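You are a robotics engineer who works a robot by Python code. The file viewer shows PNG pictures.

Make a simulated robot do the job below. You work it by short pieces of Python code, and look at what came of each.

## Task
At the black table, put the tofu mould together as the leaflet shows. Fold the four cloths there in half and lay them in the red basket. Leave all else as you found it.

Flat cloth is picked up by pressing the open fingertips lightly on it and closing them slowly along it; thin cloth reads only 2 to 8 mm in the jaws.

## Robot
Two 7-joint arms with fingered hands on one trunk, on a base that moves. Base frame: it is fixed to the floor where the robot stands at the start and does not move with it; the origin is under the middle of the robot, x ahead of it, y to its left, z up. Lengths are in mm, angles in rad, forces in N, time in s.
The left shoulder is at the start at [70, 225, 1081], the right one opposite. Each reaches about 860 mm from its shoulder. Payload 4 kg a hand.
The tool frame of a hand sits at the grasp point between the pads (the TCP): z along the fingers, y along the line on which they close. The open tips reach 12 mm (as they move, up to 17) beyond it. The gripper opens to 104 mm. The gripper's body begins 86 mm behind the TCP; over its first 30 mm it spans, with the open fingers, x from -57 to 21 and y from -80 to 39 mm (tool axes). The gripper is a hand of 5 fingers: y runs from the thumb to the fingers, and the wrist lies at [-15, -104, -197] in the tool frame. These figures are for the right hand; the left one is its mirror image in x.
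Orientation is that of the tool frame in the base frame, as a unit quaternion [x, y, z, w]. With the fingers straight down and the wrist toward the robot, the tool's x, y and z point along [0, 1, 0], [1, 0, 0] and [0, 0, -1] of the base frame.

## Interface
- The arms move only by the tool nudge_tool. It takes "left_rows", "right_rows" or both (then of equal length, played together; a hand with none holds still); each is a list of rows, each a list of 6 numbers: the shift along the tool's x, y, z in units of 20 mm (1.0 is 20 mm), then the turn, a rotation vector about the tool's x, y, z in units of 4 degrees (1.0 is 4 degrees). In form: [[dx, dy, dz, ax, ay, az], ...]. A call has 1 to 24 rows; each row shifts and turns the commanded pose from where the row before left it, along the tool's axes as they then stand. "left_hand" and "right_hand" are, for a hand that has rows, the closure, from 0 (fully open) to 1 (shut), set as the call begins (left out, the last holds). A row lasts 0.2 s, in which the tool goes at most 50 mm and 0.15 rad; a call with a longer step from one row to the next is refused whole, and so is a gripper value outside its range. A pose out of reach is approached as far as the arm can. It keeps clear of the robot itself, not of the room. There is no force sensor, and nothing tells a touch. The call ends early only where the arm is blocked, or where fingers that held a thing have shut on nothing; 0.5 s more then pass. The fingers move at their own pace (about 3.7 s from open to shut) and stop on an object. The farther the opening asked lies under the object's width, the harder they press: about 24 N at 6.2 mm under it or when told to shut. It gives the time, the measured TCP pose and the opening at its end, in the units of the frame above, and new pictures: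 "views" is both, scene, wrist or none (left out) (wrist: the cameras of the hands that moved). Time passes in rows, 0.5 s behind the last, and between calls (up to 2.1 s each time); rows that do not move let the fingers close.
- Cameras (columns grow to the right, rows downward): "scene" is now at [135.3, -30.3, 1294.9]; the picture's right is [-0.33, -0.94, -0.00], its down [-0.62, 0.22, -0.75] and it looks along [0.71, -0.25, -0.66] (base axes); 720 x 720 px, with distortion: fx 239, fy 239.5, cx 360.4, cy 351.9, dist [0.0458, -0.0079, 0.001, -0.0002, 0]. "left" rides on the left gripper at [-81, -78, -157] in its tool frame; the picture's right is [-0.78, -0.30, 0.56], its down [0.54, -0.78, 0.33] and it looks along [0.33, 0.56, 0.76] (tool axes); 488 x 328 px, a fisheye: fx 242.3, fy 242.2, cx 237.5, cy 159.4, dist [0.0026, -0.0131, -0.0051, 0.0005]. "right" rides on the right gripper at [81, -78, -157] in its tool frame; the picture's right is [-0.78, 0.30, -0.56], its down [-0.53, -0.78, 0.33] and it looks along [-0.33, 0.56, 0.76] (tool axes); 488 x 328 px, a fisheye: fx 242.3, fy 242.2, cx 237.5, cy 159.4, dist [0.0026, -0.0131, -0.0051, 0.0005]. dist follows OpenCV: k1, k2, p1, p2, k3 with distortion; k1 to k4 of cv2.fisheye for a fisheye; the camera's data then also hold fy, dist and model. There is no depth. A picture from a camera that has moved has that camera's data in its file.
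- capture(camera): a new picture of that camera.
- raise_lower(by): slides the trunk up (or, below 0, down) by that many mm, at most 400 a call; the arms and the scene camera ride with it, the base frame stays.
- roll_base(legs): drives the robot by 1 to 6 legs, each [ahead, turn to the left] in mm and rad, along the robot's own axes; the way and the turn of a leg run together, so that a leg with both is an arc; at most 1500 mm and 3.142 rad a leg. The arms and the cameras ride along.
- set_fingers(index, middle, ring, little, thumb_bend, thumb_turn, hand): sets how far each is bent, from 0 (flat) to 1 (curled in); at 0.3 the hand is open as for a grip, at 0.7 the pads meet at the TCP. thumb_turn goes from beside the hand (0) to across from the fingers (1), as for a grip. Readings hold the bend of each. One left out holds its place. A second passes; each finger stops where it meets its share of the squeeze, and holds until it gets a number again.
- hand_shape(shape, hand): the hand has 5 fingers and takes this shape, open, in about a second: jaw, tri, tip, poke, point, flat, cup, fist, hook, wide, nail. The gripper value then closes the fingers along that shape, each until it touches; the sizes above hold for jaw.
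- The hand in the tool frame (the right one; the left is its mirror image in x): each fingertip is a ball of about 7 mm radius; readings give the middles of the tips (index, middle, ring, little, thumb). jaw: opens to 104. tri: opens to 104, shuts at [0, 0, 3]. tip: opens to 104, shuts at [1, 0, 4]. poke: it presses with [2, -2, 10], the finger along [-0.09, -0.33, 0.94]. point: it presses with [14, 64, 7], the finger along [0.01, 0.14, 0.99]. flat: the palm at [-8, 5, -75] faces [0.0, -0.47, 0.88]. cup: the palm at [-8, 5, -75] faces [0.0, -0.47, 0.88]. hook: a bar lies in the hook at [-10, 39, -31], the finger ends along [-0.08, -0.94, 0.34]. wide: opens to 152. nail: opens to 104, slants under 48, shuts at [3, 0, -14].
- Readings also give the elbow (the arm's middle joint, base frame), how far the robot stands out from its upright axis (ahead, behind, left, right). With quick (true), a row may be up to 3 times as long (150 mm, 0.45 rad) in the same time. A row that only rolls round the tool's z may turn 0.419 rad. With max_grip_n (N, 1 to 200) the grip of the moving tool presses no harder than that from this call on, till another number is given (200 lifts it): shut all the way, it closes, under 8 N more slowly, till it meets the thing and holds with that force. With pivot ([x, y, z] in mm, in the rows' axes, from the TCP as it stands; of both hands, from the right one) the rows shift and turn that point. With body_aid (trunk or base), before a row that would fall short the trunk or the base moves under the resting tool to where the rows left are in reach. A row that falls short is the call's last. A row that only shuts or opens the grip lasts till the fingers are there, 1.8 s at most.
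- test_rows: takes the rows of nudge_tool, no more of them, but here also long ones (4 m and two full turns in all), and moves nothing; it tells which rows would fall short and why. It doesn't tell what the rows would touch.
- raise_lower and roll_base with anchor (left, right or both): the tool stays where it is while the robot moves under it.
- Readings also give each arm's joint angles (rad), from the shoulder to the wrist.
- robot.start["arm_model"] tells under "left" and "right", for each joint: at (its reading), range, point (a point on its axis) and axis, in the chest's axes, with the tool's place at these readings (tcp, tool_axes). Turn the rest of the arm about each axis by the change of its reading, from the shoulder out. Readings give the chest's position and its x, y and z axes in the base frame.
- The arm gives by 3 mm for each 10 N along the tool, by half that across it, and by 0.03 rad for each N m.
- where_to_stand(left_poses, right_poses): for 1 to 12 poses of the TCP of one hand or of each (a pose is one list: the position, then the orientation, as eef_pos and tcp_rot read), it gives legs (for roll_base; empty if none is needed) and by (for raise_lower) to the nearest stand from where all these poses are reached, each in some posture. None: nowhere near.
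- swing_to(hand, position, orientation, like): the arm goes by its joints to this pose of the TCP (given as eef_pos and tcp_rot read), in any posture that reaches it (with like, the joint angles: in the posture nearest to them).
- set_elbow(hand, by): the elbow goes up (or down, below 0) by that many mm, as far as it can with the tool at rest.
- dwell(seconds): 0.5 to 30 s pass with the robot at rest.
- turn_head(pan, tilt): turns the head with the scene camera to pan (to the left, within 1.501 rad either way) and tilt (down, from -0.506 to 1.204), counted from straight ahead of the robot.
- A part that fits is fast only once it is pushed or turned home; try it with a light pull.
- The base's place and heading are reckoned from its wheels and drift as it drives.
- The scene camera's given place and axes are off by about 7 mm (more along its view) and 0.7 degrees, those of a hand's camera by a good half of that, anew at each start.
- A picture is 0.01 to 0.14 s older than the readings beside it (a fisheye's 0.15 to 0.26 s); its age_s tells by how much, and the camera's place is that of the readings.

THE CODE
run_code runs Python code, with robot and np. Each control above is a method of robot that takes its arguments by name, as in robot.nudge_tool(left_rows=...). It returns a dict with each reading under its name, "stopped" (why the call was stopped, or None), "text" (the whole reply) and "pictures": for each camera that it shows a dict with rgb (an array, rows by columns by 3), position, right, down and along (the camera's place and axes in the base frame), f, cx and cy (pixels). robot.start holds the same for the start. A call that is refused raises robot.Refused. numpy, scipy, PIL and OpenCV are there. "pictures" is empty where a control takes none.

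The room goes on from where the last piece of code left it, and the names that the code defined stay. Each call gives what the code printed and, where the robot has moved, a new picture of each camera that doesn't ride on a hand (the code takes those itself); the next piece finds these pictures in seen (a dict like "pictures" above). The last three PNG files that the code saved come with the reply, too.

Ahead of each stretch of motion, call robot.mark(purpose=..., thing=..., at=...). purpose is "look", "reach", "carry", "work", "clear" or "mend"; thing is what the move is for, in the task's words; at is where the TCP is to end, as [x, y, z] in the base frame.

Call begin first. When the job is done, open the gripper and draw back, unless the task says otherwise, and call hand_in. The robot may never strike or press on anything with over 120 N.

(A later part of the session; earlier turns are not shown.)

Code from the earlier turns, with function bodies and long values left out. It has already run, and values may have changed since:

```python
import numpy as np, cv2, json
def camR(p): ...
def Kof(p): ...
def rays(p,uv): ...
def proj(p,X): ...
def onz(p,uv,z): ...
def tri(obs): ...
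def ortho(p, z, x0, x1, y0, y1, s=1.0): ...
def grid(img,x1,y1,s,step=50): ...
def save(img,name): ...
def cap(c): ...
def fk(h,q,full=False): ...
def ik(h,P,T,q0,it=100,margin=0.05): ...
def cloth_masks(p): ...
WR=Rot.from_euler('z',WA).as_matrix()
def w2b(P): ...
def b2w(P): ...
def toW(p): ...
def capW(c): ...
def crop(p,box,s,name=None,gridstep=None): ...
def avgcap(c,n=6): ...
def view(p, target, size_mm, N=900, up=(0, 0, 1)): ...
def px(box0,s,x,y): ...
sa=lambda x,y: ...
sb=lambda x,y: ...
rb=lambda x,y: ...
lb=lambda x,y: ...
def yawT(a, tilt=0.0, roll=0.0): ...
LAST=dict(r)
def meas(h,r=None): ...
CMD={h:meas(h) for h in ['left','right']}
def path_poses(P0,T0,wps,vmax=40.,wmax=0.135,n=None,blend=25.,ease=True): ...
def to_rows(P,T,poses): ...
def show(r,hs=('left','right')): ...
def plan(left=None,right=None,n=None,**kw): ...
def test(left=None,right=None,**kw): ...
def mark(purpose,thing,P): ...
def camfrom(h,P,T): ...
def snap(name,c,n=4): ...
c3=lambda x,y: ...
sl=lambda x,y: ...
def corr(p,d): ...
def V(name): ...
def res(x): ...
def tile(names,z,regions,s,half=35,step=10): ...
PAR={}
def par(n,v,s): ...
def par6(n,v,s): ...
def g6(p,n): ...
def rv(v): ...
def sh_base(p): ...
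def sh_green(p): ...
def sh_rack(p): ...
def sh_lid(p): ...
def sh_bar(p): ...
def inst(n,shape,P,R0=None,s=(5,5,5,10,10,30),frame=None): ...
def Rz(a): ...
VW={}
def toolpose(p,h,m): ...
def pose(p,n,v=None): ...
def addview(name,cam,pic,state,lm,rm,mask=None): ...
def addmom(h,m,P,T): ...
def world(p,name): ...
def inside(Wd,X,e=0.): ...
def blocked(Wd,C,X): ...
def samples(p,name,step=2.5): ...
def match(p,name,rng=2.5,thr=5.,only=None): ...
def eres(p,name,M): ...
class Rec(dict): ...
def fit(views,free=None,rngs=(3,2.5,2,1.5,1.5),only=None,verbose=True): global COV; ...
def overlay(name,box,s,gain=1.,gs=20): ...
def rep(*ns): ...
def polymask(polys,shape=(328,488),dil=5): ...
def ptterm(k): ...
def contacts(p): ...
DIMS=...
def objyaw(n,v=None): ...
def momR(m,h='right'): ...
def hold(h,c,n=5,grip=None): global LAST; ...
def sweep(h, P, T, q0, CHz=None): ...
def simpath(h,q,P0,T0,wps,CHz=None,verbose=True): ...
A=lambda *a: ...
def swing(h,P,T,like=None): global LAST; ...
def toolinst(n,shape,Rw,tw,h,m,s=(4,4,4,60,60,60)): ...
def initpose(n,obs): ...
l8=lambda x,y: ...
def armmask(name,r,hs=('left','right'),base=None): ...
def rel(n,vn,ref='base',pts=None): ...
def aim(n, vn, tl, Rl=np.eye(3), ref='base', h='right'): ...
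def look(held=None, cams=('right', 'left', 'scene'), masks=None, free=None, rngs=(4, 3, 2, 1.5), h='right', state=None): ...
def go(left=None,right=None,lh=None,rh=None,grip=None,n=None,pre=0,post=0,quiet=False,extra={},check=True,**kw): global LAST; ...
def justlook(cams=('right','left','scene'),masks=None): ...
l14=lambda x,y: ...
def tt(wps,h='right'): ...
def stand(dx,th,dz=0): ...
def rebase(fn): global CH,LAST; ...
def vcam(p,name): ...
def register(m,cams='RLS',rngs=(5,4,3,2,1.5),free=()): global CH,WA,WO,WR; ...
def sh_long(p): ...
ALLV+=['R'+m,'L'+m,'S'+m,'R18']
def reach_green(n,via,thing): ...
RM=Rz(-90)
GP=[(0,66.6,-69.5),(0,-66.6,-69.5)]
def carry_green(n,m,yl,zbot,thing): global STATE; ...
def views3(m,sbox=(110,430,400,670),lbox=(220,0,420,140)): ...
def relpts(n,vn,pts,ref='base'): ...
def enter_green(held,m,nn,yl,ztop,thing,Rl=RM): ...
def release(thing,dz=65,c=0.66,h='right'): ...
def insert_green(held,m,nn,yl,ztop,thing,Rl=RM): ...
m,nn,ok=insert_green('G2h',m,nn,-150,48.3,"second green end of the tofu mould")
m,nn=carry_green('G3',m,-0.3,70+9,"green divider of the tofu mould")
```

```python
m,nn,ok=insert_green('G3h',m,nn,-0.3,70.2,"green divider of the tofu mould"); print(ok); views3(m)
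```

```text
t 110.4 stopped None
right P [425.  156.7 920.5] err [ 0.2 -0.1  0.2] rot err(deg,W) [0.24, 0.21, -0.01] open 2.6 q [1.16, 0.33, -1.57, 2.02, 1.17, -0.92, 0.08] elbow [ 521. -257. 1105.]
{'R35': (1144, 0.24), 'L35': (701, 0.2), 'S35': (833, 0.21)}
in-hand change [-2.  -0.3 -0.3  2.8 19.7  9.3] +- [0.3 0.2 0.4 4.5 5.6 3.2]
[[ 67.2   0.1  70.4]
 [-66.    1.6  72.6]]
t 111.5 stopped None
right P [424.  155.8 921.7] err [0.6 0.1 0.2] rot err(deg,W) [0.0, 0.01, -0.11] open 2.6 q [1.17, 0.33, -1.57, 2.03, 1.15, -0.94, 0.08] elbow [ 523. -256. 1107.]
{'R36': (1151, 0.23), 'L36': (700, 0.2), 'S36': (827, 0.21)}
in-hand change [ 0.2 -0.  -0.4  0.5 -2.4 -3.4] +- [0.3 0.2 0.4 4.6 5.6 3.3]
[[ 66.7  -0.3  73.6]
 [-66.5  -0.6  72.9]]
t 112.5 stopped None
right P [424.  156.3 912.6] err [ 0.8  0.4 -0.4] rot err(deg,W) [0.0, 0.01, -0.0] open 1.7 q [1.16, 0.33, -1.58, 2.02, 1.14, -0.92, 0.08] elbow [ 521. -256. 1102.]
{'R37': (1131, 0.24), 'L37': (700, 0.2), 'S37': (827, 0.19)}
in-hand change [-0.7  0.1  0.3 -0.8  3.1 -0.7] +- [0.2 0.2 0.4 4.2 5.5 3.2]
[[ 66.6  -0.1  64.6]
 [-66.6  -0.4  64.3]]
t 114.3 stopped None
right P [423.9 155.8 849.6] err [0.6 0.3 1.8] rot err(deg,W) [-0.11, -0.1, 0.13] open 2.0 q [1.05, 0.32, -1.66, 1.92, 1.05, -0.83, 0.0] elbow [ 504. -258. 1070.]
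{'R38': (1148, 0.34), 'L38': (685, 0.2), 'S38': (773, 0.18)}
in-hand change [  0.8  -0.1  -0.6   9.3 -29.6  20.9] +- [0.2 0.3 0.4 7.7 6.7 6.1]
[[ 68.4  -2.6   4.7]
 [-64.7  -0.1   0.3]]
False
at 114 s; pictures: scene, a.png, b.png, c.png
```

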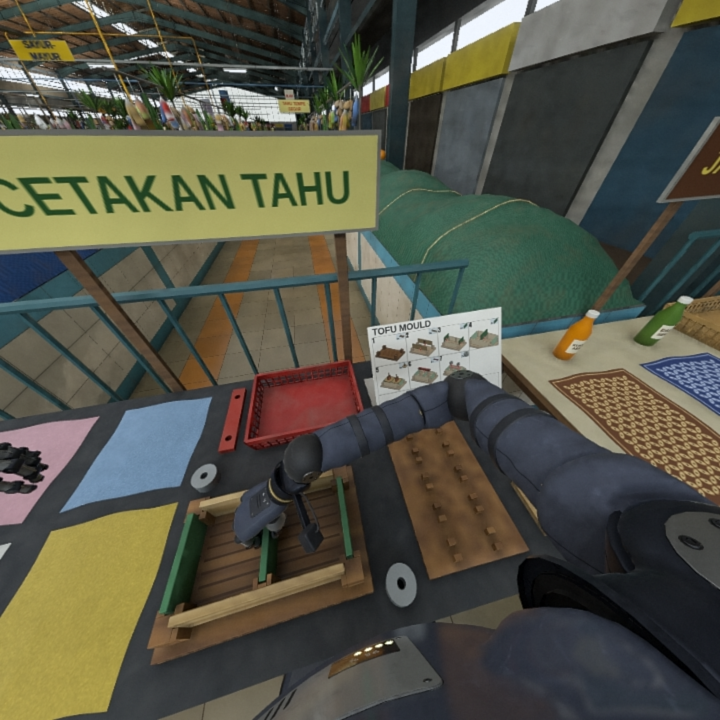

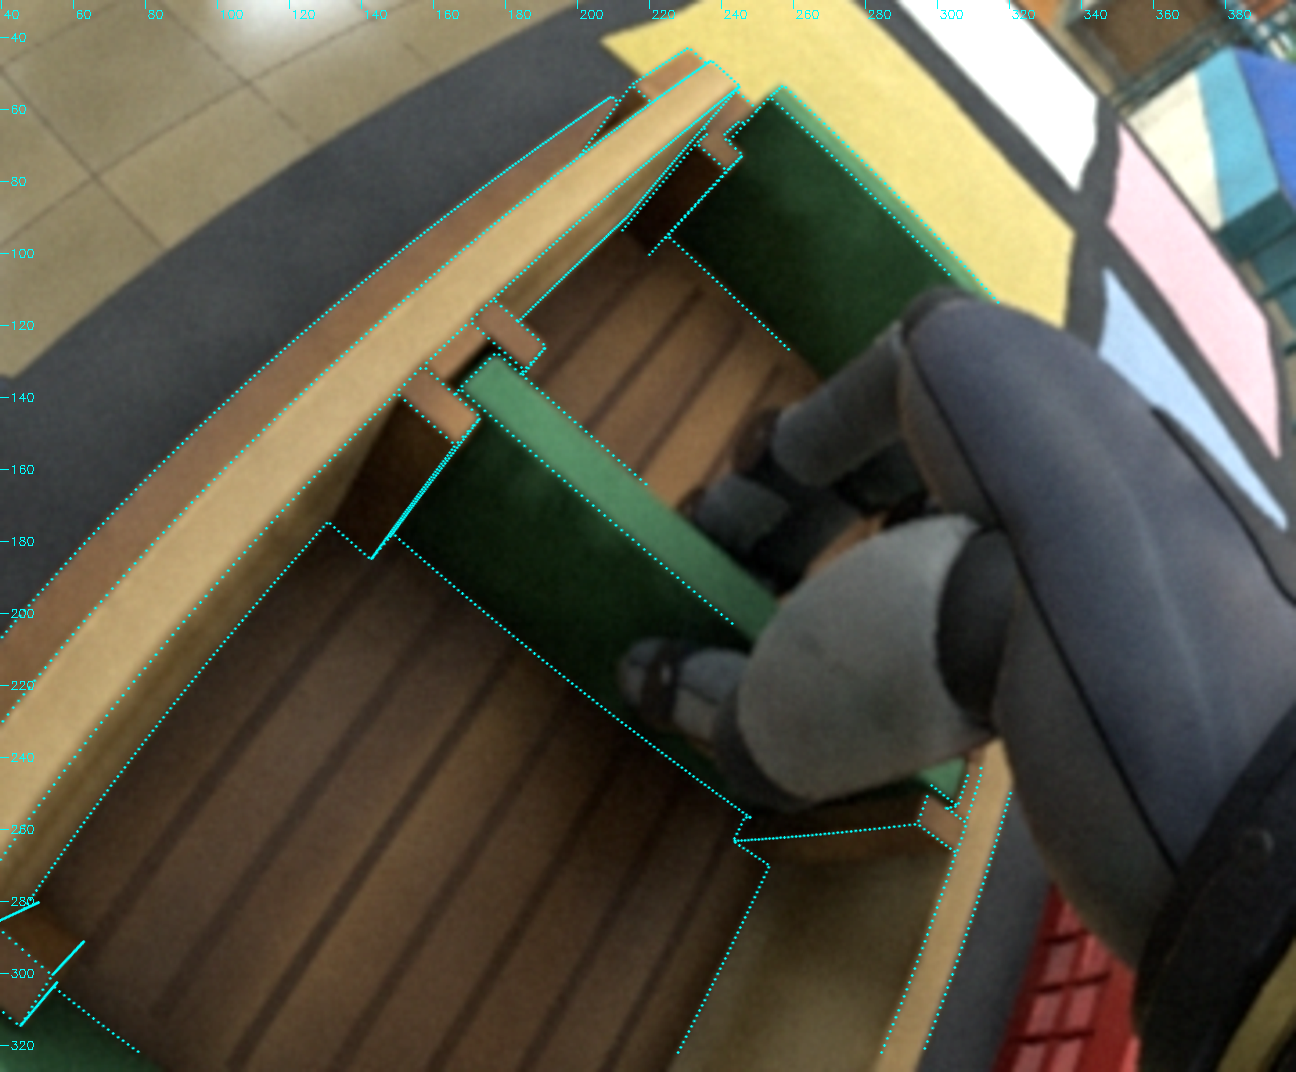

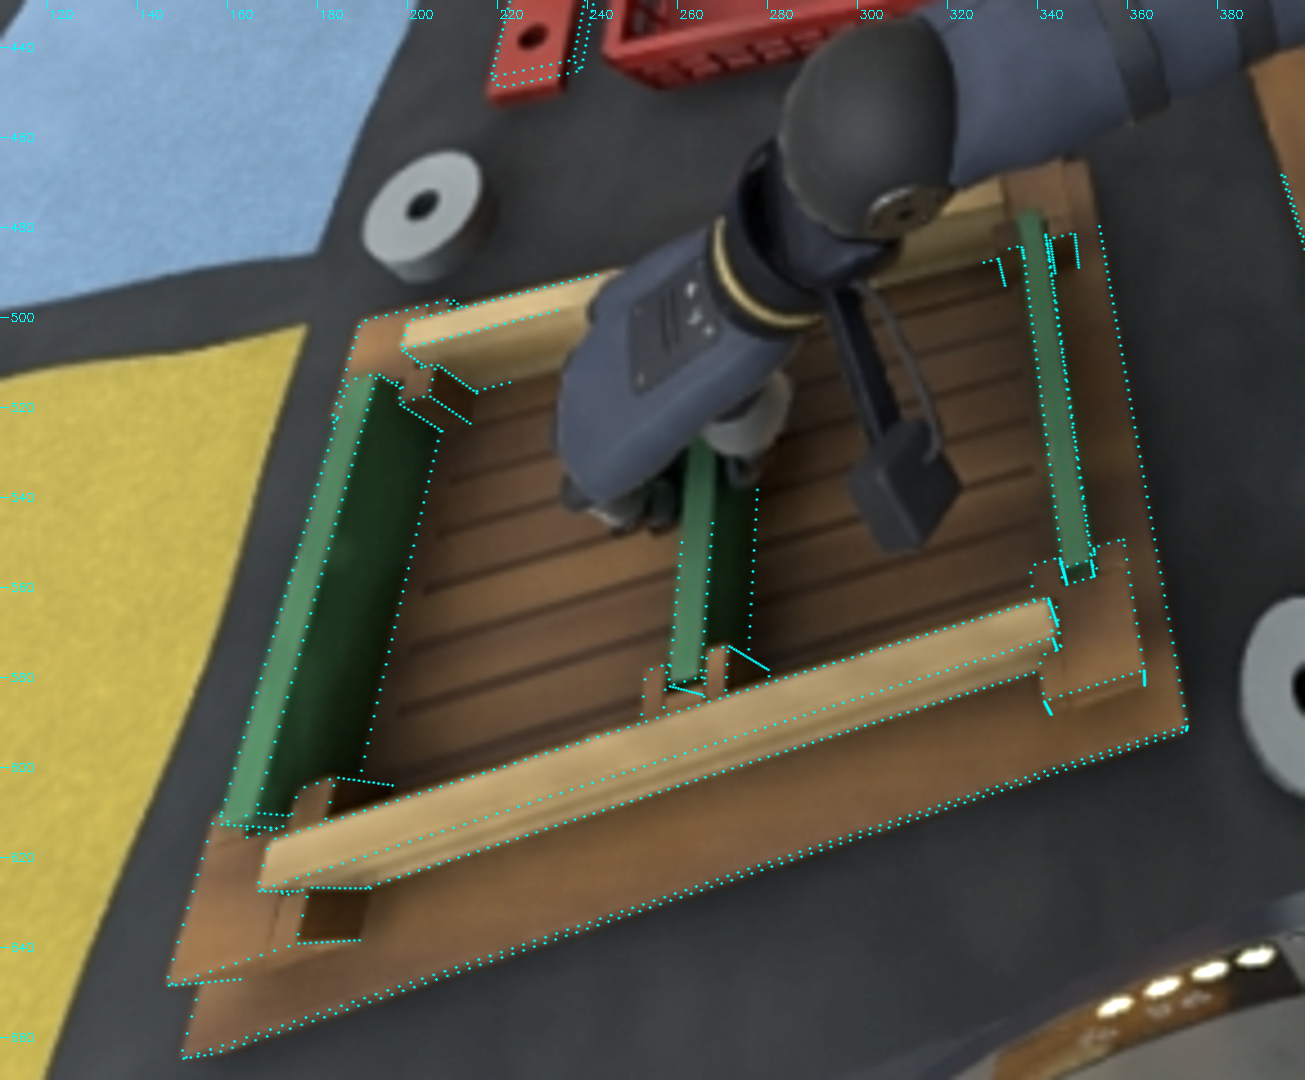

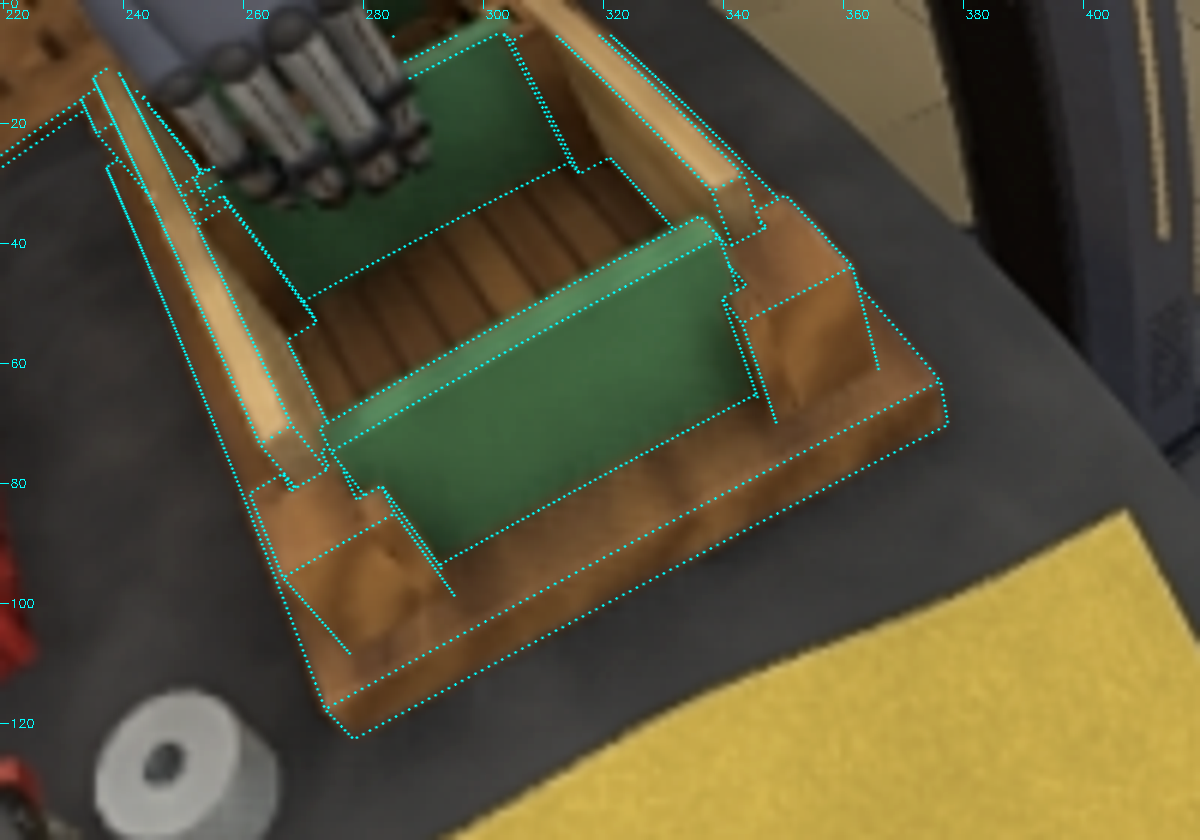

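```python
inst('DV','green',(0,-0.3,70),RM,(1.5,1.5,2,20,20,10),'base')
STATE=['base','WF','WN','EL','ER','DV','rack','lidN','lidF','bar']
release("green divider of the tofu mould",dz=70)
R_,t_=pose(PAR,'lidF'); hov=t_+A(-4,0,170); Tg=yawT(objyaw('lidF')+8)
print(objyaw('lidF'),objyaw('lidN'))
mark("reach","first lid of the tofu mould",hov)
r=go(right=[(A(490,-250,965),Tg),(hov,Tg)],rh=0.42,post=1); print(r['right_fingertips'])
mRo=polymask([[(488,210),(415,200),(370,150),(303,109),(255,122),(224,158),(232,176),(262,190),(243,215),(236,236),(200,236),(200,262),(255,274),(318,242),(355,298),(356,328),(488,328)]])
m,_=look(masks={'right':mRo},free=['DV','lidF','lidN'],rngs=(3,2,1.5)); rel('DV','R'+m,pts=GP); rep('lidF','lidN','n_right_'+m)
save(overlay('R'+m,(0,0,488,328),3,1.3),'a.png'); save(overlay('S'+m,(130,400,620,670),3,1.2),'b.png')
```

```text
t 117.1 stopped None
right P [424.2 155.8 918.7] err [0.9 0.3 0.9] rot err(deg,W) [0.02, 0.24, 0.02] open 36.0 q [1.17, 0.33, -1.58, 2.03, 1.16, -0.92, 0.08] elbow [ 521. -257. 1105.]
89.78139079292696 -0.13130289158070008
t 121.2 stopped None
right P [ 529.5 -497.4  965.4] err [ 0.3 -0.2  0.5] rot err(deg,W) [-0.09, 0.35, -0.06] open 59.7 q [1.12, 1.62, -1.36, 1.35, 2.26, -1.56, -1.94] elbow [ 264. -532. 1233.]
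[[6.5, 35.9, 4.3], [-10.6, 37.0, 4.2], [-26.4, 37.5, 0.2], [-42.2, 40.3, -11.7], [-0.8, -39.5, 2.6]]
{'R39': (1298, 0.29), 'L39': (758, 0.2), 'S39': (1004, 0.19)}
DV in base [-0.  -0.8 70.2] rot deg [0.08, -0.42, -90.07]
[[ 67.   -1.1   1.1]
 [-66.2  -0.9   0.3]]

 lidF [ 532.8 -497.5  794.8   -0.1    0.1    5.8] +- [0.4 0.5 0.3 0.7 0.7 3.8] 
 lidN [ 364.5 -486.8  794.7   -0.1   -0.     7.1] +- [0.4 0.5 0.3 0.7 0.7 4.5] 
 n_right_39 [ 0.8  0.3  0.8  3.7 -1.4 -2.3] +- [0.4 0.4 0.4 0.8 1.  0.8]
at 121 s; pictures: scene, a.png, b.png
```

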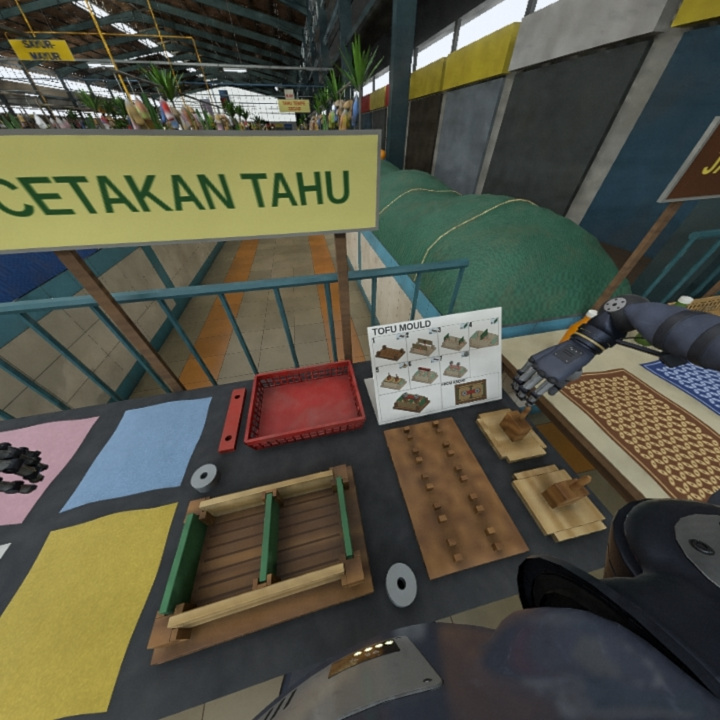

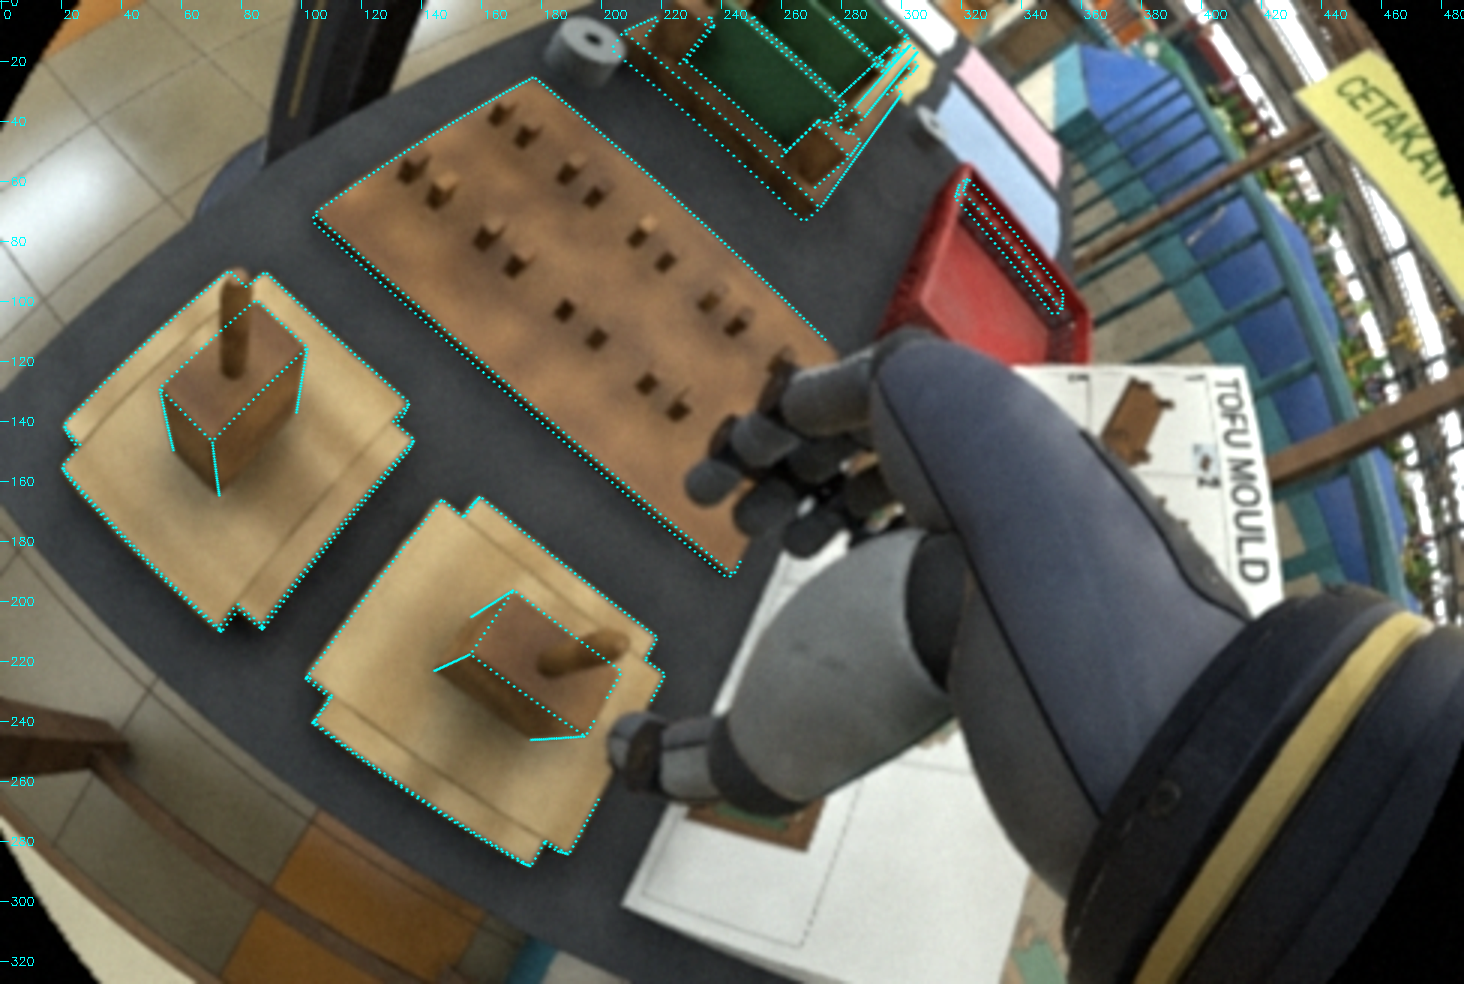

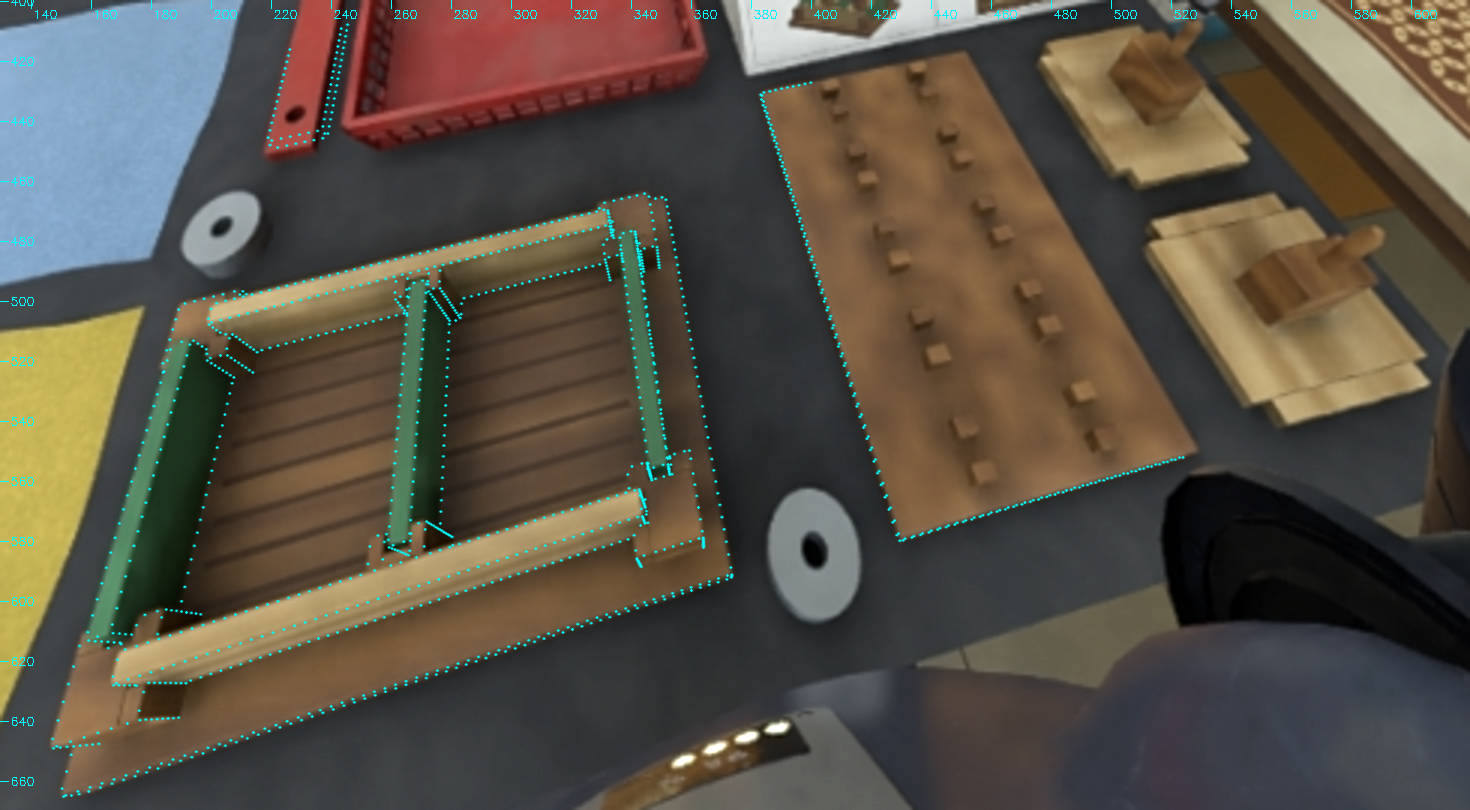

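```python
def chestR(r): 
    Rc=WR.T@np.array(r['chest axes']).T; U,_,Vt=np.linalg.svd(Rc); return U@Vt
def armmask(name,r,hs=('left','right'),base=None):
    c=vcam(PAR,name); H_,W_=c['rgb'].shape[:2]; m=np.zeros((H_,W_),np.uint8) if base is None else base.copy()
    ch=b2w(r['chest position']); Rc=chestR(r)
    for h in hs:
        if h==VW[name]['cam']: continue
        _,_,pts,_=fk(h,r[h+'_joint angles'],True); pts=pts@Rc.T+ch; P,T=meas(h,r); sx=1 if h=='right' else -1
        tl=lambda v: P+T@(np.array(v,float)*[sx,1,1])
        segs=[(pts[1],pts[3],60),(pts[3],pts[5],48),(pts[5],tl([-15,-50,-125]),42),(tl([-15,-50,-125]),tl([-15,15,-75]),42),(tl([-5,-45,-90]),tl([0,-35,-50]),24),(tl([10,-95,-170]),tl([81,-78,-157]),24)]
        ft=np.array(r[h+'_fingertips'])
        segs+=[(tl([0,-35,-50]),P+T@ft[4],12)]+[(P+T@(f*[1,0,0]+[0,28,-60]),P+T@f,12) for f in ft[:4]]
        for a,b,rad in segs:
            for s_ in np.linspace(0,1,14):
                X=a+(b-a)*s_; d=X-c['position']; D=np.linalg.norm(d)
                if d@c['along']<0.25*D or D<rad*1.2: continue
                e1=np.cross(d,[0.3,0.5,0.8]); e1/=np.linalg.norm(e1); e2=np.cross(d/D,e1); an=np.linspace(0,6.28,14)[:,None]
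                cv2.fillConvexPoly(m,np.clip(proj(c,X+rad*(np.cos(an)*e1+np.sin(an)*e2)),-3000,3000).round().astype(np.int32),1)
    return m
VW['S39']['mask']=armmask('S39',LAST)
ALLV+=['R39','S39','R21','R28','R33']
par('rX',109,4); PAR['bar.x']=773; par('rY',21,3)
fit(ALLV,rngs=(2.5,2,1.5),verbose=False); rep(*DIMS,'lidF','lidN','bar','base','cal_right','n_right_39')
def drawc(im,name,box,s,C,rad,R=np.eye(3),col=(255,0,255)):
    an=np.linspace(0,2*np.pi,40); X=np.array(C)+rad*(np.cos(an)[:,None]*R[:,0]+np.sin(an)[:,None]*R[:,1])
    for u in proj(vcam(PAR,name),X): cv2.circle(im,(int((u[0]+.5-box[0])*s*16),int((u[1]+.5-box[1])*s*16)),10,col,-1,cv2.LINE_AA,4)
ims=[]
for vn,box,n in [('R39',(150,190,230,260),'lidF'),('R39',(40,80,120,150),'lidN'),('R3',(265,258,345,328),'lidF')]:
    im=overlay(vn,box,7,1.4); R_,t_=pose(PAR,n)
    for z in (63,115,120): drawc(im,vn,box,7,t_+[0,0,z],6)
    ims.append(im)
save(np.hstack(ims),'a.png')
save(np.hstack([overlay('R12',(160,0,280,90),6,1.3),overlay('R8',(130,10,250,100),6,1.3)]),'b.png')
```

```text
zt=779.77(0.98) bLx=114.75(0.11) bLy=184.69(0.14) bH=22.17(0.28) a0=60.24(0.07) ae=69.07(0.09) am=80.03(0.09) a3=99.94(0.08) b0=130.27(0.11) be=139.06(0.15) bm=149.98(0.12) b3=169.96(0.13) pH=48.39(0.14) sw=14.47(0.08) pt=11.49(0.06) LL=273.79(0.24) PH=68.94(0.21) rw0=7.19(0.07) rw1=14.94(0.08) rd=13.95(0.09) rtop=-0.13(0.23) GL=133.61(0.23) GH=69.22(0.28) kH=7.15(0.36) lt=14.82(0.20) lX=67.34(0.11) lY=71.90(0.11) lnx=14.58(0.13) lny=13.70(0.13) hX=15.41(0.09) hY=27.42(0.10) hH=63.64(0.26) rX=110.55(0.37) rY=20.16(0.25) rH=14.23(0.44) 
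 lidF [ 533.1 -497.2  794.5   -0.2    0.2    6.1] +- [0.3 0.3 1.  0.7 0.7 2.1] 
 lidN [ 365.  -487.4  794.8   -0.3    0.1    8. ] +- [0.3 0.3 1.  0.7 0.7 1.4] 
 bar [771.  295.5 793.9   0.   -0.    7.3] +- [0.7 0.4 1.1 0.7 0.7 2.6] 
 base [422.3 151.5 801.9  -0.8  -0.3   4.5] +- [0.2 0.2 1.  0.5 0.6 0.6] 
 cal_right [ 3.   2.   4.5 -2.8  4.7 -2.7] +- [0.6 0.4 0.7 0.7 0.7 0.6] 
 n_right_39 [ 0.8  0.2  0.5  3.2 -2.2 -1.3] +- [0.3 0.3 0.3 0.9 1.  0.7]
at 121 s; pictures: a.png, b.png
```

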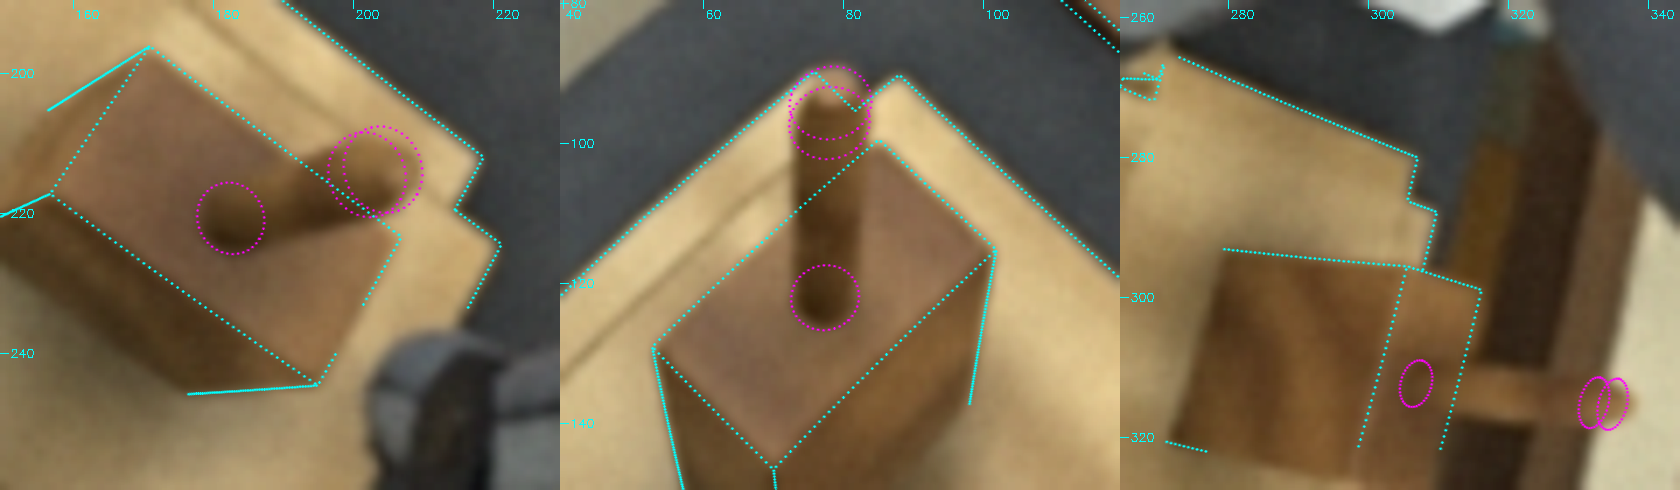

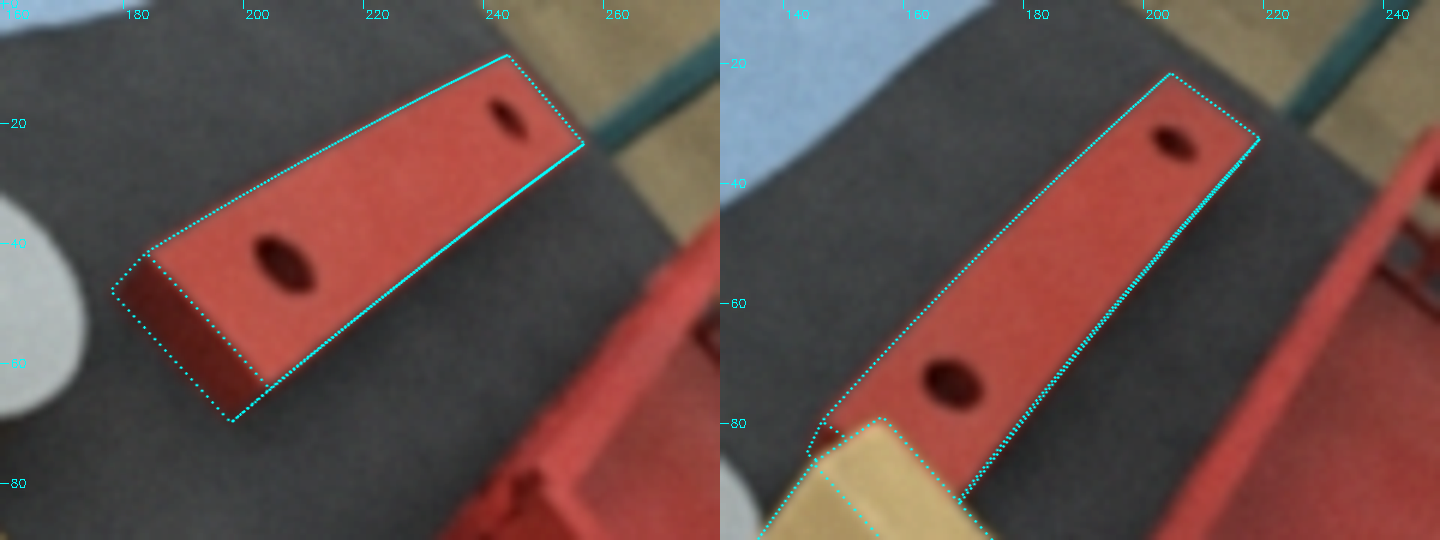

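```python
def reach_lid(n,yawoff,via,thing):
    R_,t_=pose(PAR,n); Tg=yawT(objyaw(n)+yawoff); g=t_+A(0,0,PAR['hH']-8.5)+Tg[:,0]*3
    mark("reach",thing,g)
    r=go(right=via+[(g+[0,0,75],Tg),(g,Tg,22)],post=1); print(r['right_fingertips'])
    m,_=look(masks={'right':mRo},free=[n],rngs=(3,2,1.5))
    P,T=toolpose(PAR,'right',m); print('lid in tool',T.T@(pose(PAR,n)[1]-P),'n',g6(PAR,'n_right_'+m))
    save(overlay('R'+m,(0,0,488,328),3,1.3),'a.png'); return m
m=reach_lid('lidF',6,[],"first lid of the tofu mould")
```

```text
t 122.7 stopped None
right P [ 529.8 -497.   850.1] err [-0.3  0.5  0.4] rot err(deg,W) [0.04, 0.46, -0.15] open 59.7 q [0.93, 1.49, -1.49, 1.21, 2.37, -1.32, -2.13] elbow [ 298. -525. 1203.]
[[6.5, 35.9, 4.3], [-10.6, 37.0, 4.2], [-26.4, 37.5, 0.2], [-42.2, 40.3, -11.7], [-0.8, -39.5, 2.6]]
{'R40': (1049, 0.39), 'L40': (759, 0.21), 'S40': (1320, 0.16)}
lid in tool [-1.6  1.  56.3] n [ 1.4 -1.5  0.7  2.3 -1.2  0.1]
at 123 s; pictures: scene, a.png
```

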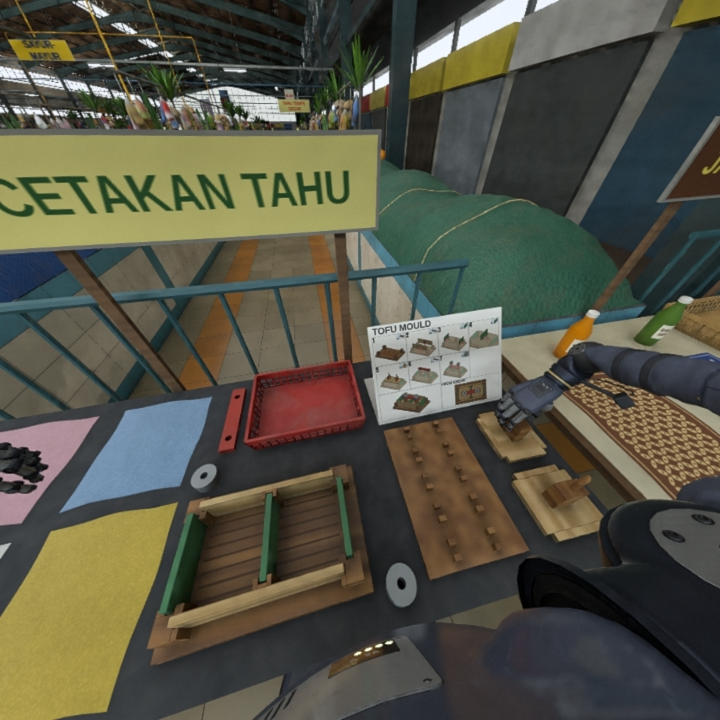

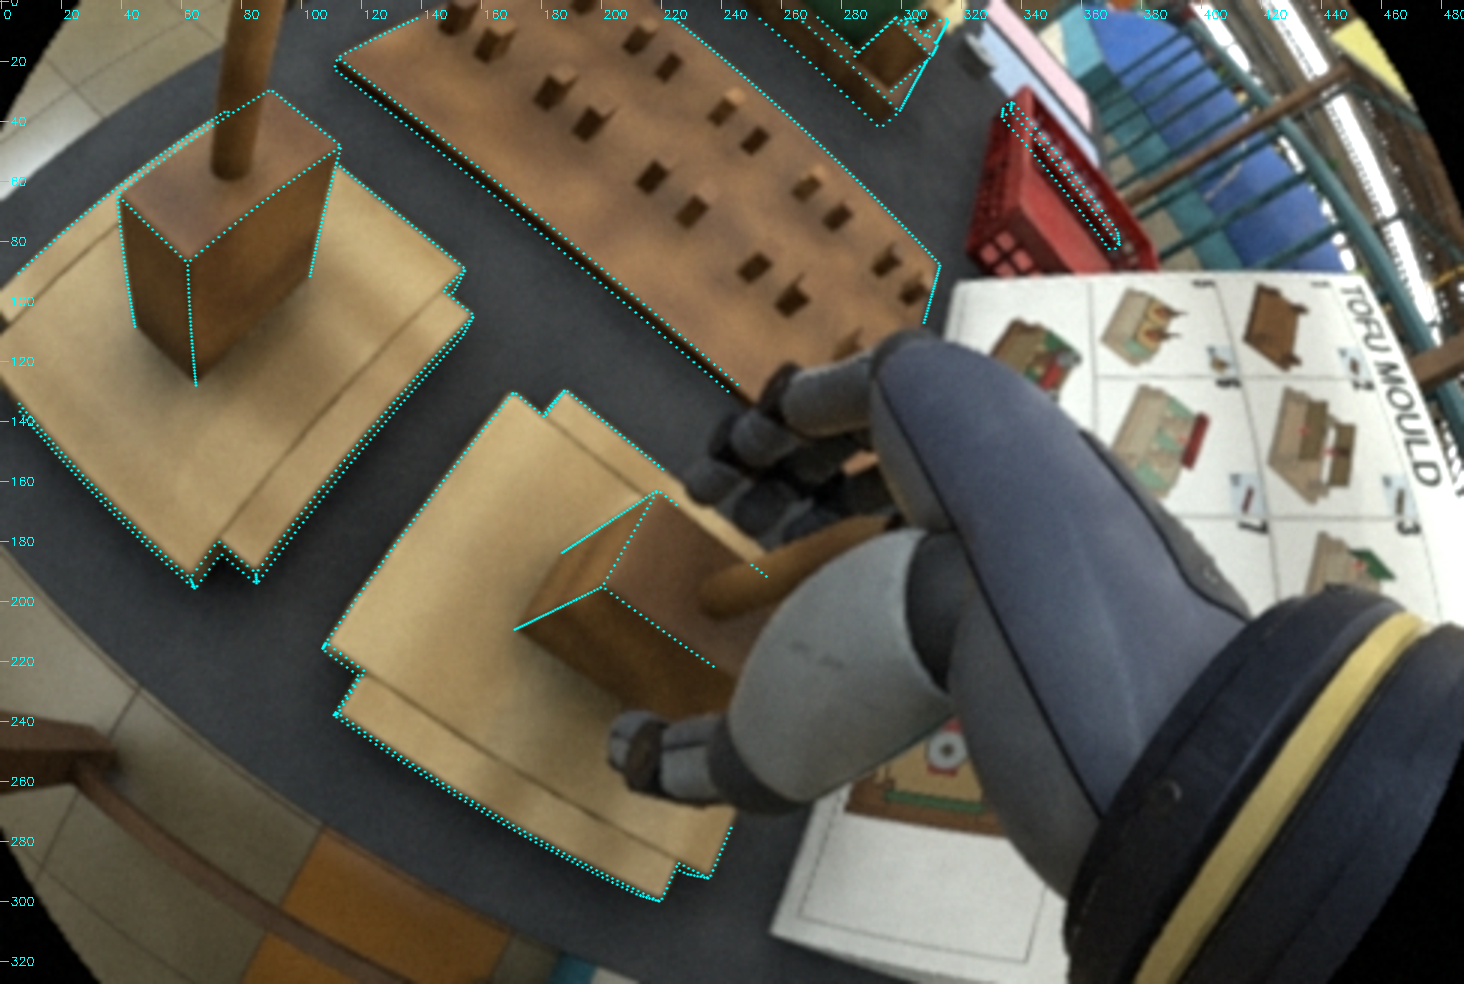

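```python
mRl=polymask([[(488,210),(415,200),(370,150),(303,109),(250,128),(220,166),(230,184),(240,200),(242,218),(208,216),(206,240),(240,258),(262,262),(318,238),(355,298),(356,328),(488,328)]])
def lift_lid(n,m,thing):
    global STATE
    toolinst(n+'h','lid',*pose(PAR,n),'right',m)
    hold('right',1.0,6)
    P0,T0=CMD['right']; P1=A(P0[0],P0[1],950)
    mark("carry",thing,P1)
    r=go(right=[(P0+[0,0,20],None,12),(P1,None)],post=1); print(r['right_fingertips'])
    STATE=[n+'h' if s==n else s for s in STATE]
    m,nn=look(n+'h',masks={'right':mRl},rngs=(8,6,5,4,3,2,1.5)); rel(nn,'R'+m)
    save(overlay('R'+m,(0,0,488,328),3,1.3),'a.png'); save(overlay('S'+m,(400,350,660,600),4,1.2),'b.png'); return m,nn
m,nn=lift_lid('lidF',m,"first lid of the tofu mould")
```

```text
t 125.7 stopped None
right P [ 530.  -497.2  850.6] err [-0.1  0.3  0.9] rot err(deg,W) [0.03, 0.34, -0.04] open 24.1 q [0.93, 1.49, -1.49, 1.21, 2.37, -1.32, -2.13] elbow [ 298. -525. 1203.]
[[5.7, 19.7, 4.0], [-11.3, 20.4, 3.4], [-26.8, 18.0, -0.4], [-42.5, 16.4, -12.1], [1.1, -20.9, 2.9]] [0.6, 0.61, 0.62, 0.64, 0.58, 1.0]
t 127.2 stopped None
right P [ 530.5 -498.2  950.8] err [ 0.4 -0.7  0.8] rot err(deg,W) [-0.09, 0.24, -0.15] open 23.8 q [1.04, 1.62, -1.34, 1.35, 2.28, -1.5, -1.94] elbow [ 264. -532. 1233.]
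[[5.8, 21.9, 3.4], [-11.3, 20.4, 3.4], [-28.8, 16.3, 0.3], [-42.5, 16.4, -12.1], [1.1, -20.9, 2.9]]
{'R41': (1211, 0.25), 'L41': (761, 0.21), 'S41': (1345, 0.16)}
in-hand change [-0.6 -1.6 -0.3 10.5 -3.3 39.9] +- [0.1 0.2 0.3 3.  3.3 3.4]
lidFh_41 in base [ 115.4 -650.7   92.1] rot deg [-1.0, 0.2, 87.43]
at 127 s; pictures: scene, a.png, b.png
```

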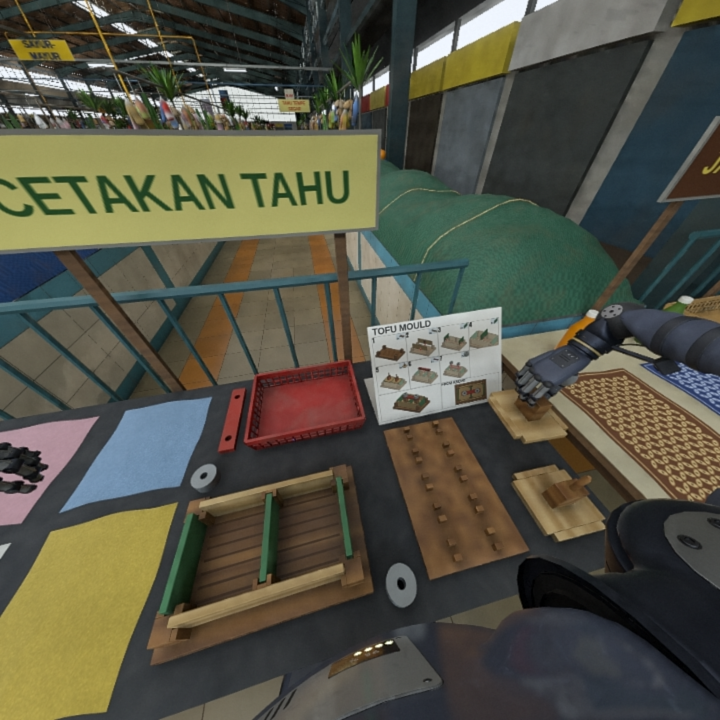

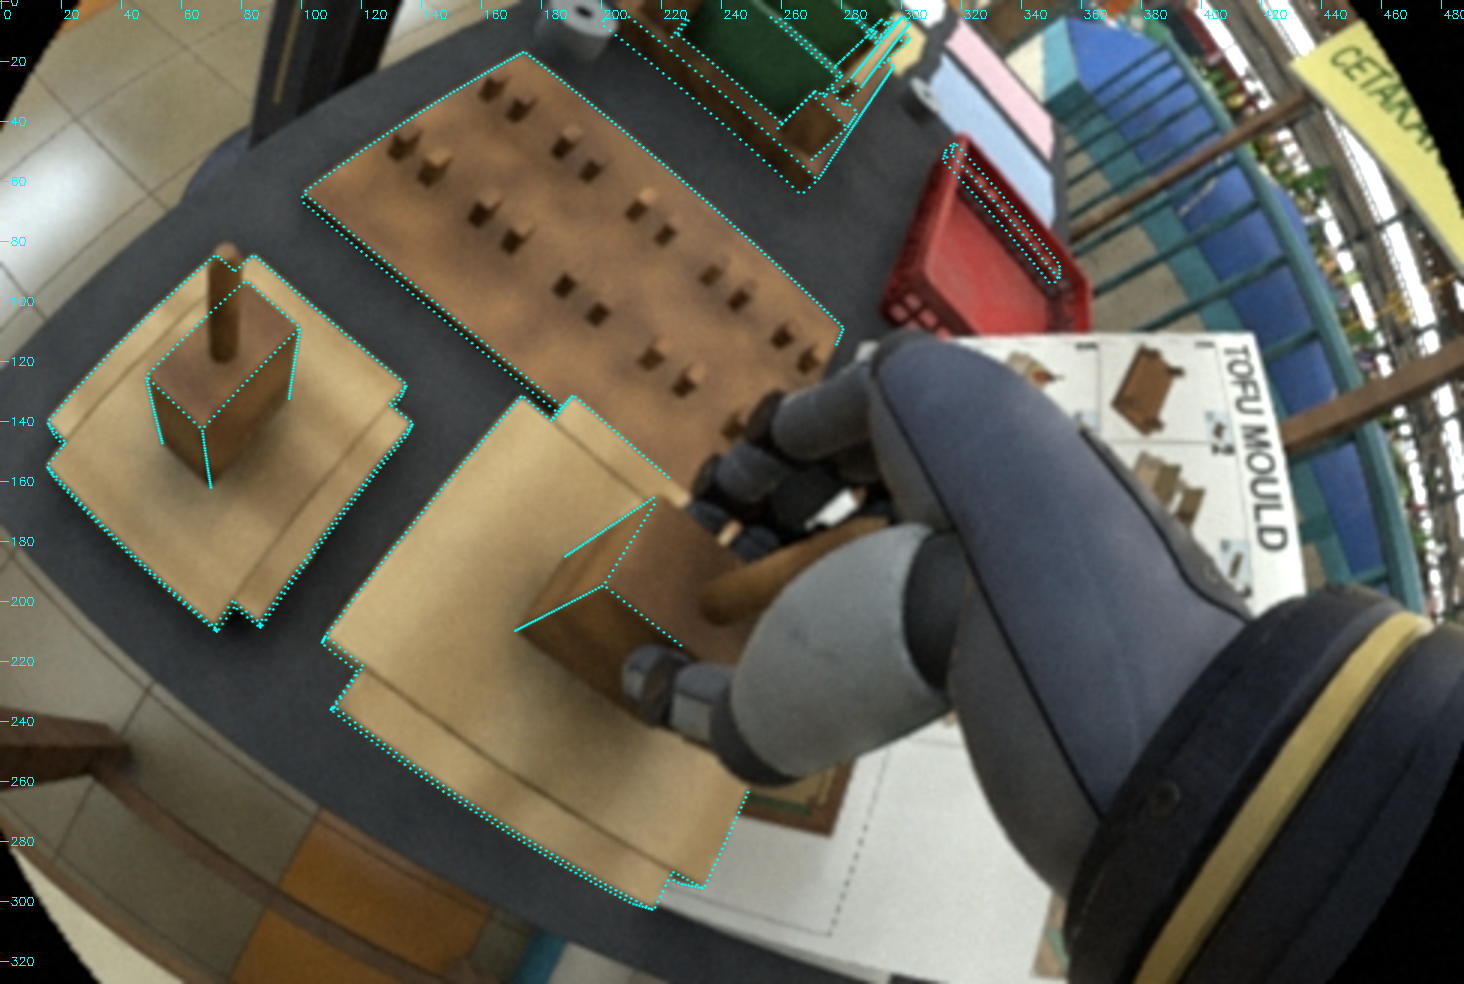

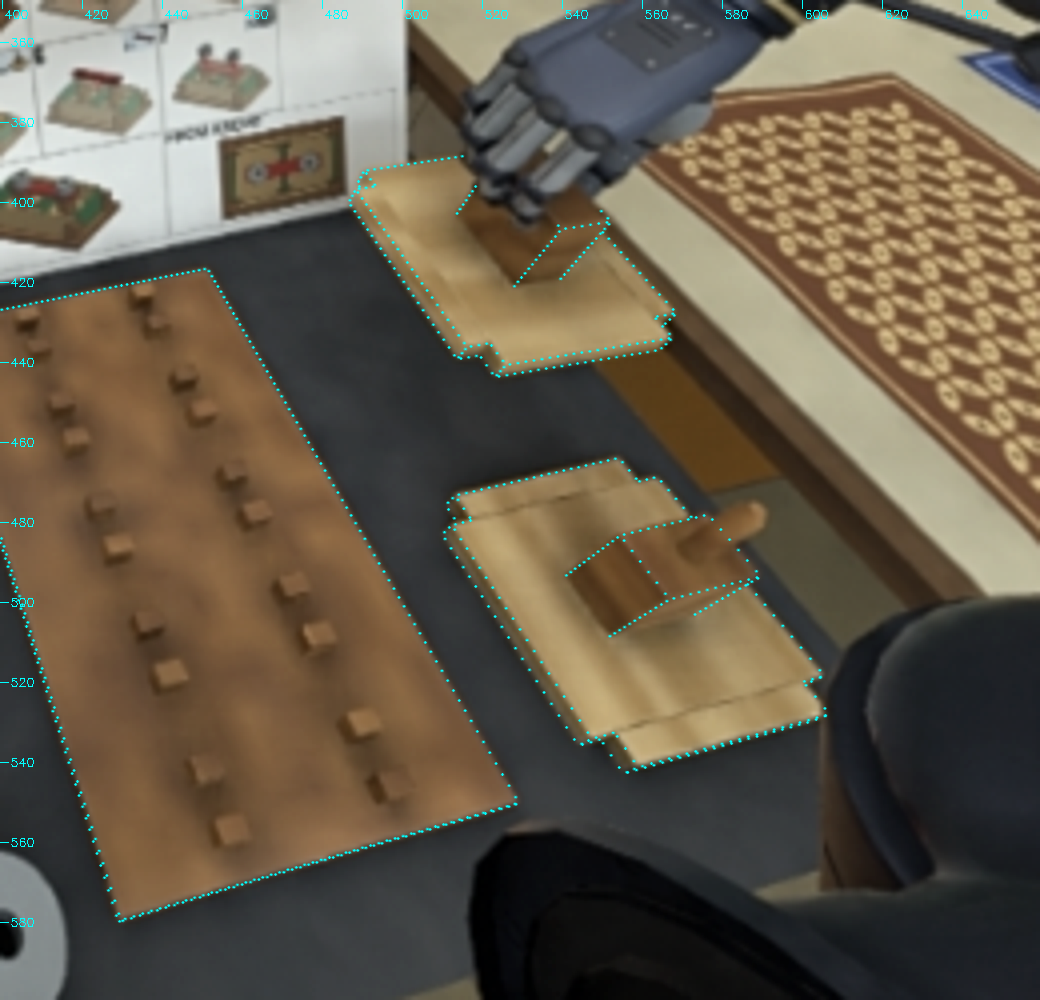

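```python
RP=Rz(90); LDP=[(67,58,-14.8),(67,-58,-14.8),(-67,58,-14.8),(-67,-58,-14.8)]
def lidstate(nn,m):
    R,t=pose(PAR,nn,VW['R'+m]); Rb,tb=pose(PAR,'base'); Rr=Rb.T@R; c=relpts(nn,'R'+m,[(0,0,-14.8)])[0]; zz=relpts(nn,'R'+m,LDP)[:,2]
    yaw=(np.degrees(np.arctan2(Rr[1,0],Rr[0,0]))-90+90)%180-90
    print('lid bottom centre',c,'yaw %.2f'%yaw,'corner z',zz); return c,yaw,zz
def lidviews(m):
    save(overlay('R'+m,(30,20,390,328),3.6,1.4),'a.png'); save(overlay('S'+m,(130,430,400,670),4.5,1.2),'b.png')
P,T=aim(nn,'R'+m,(-0.3,74.7,70+14.8+7),RP)
mark("carry","first lid of the tofu mould",P)
r=go(right=[(A(470,-150,968),T),(P+[0,-25,14],T),(P,T,20)],post=1); print(r['right_fingertips'])
m,nn=look('lidFh',masks={'right':mRl},rngs=(6,5,4,3,2,1.5)); lidstate(nn,m); lidviews(m)
```

```text
t 131.9 stopped None
right P [420.  228.1 949.2] err [0.8 0.5 0.1] rot err(deg,W) [-0.14, 0.0, -0.02] open 23.5 q [1.18, 0.08, -1.5, 1.87, 1.1, -1.06, 0.18] elbow [ 526. -175. 1108.]
[[5.8, 21.9, 3.4], [-11.3, 20.4, 3.4], [-28.8, 16.3, 0.3], [-42.5, 16.4, -12.1], [0.0, -21.1, 3.4]]
{'R42': (1113, 0.28), 'L42': (708, 0.21), 'S42': (950, 0.21)}
in-hand change [ -0.6  -0.2  -0.3  -0.8   3.2 -29.8] +- [0.2 0.2 0.3 3.2 4.2 3.3]
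lid bottom centre [-2.5 74.9 76.2] yaw 1.91 corner z [76.2 75.9 76.5 76.2]
at 132 s; pictures: scene, a.png, b.png
```

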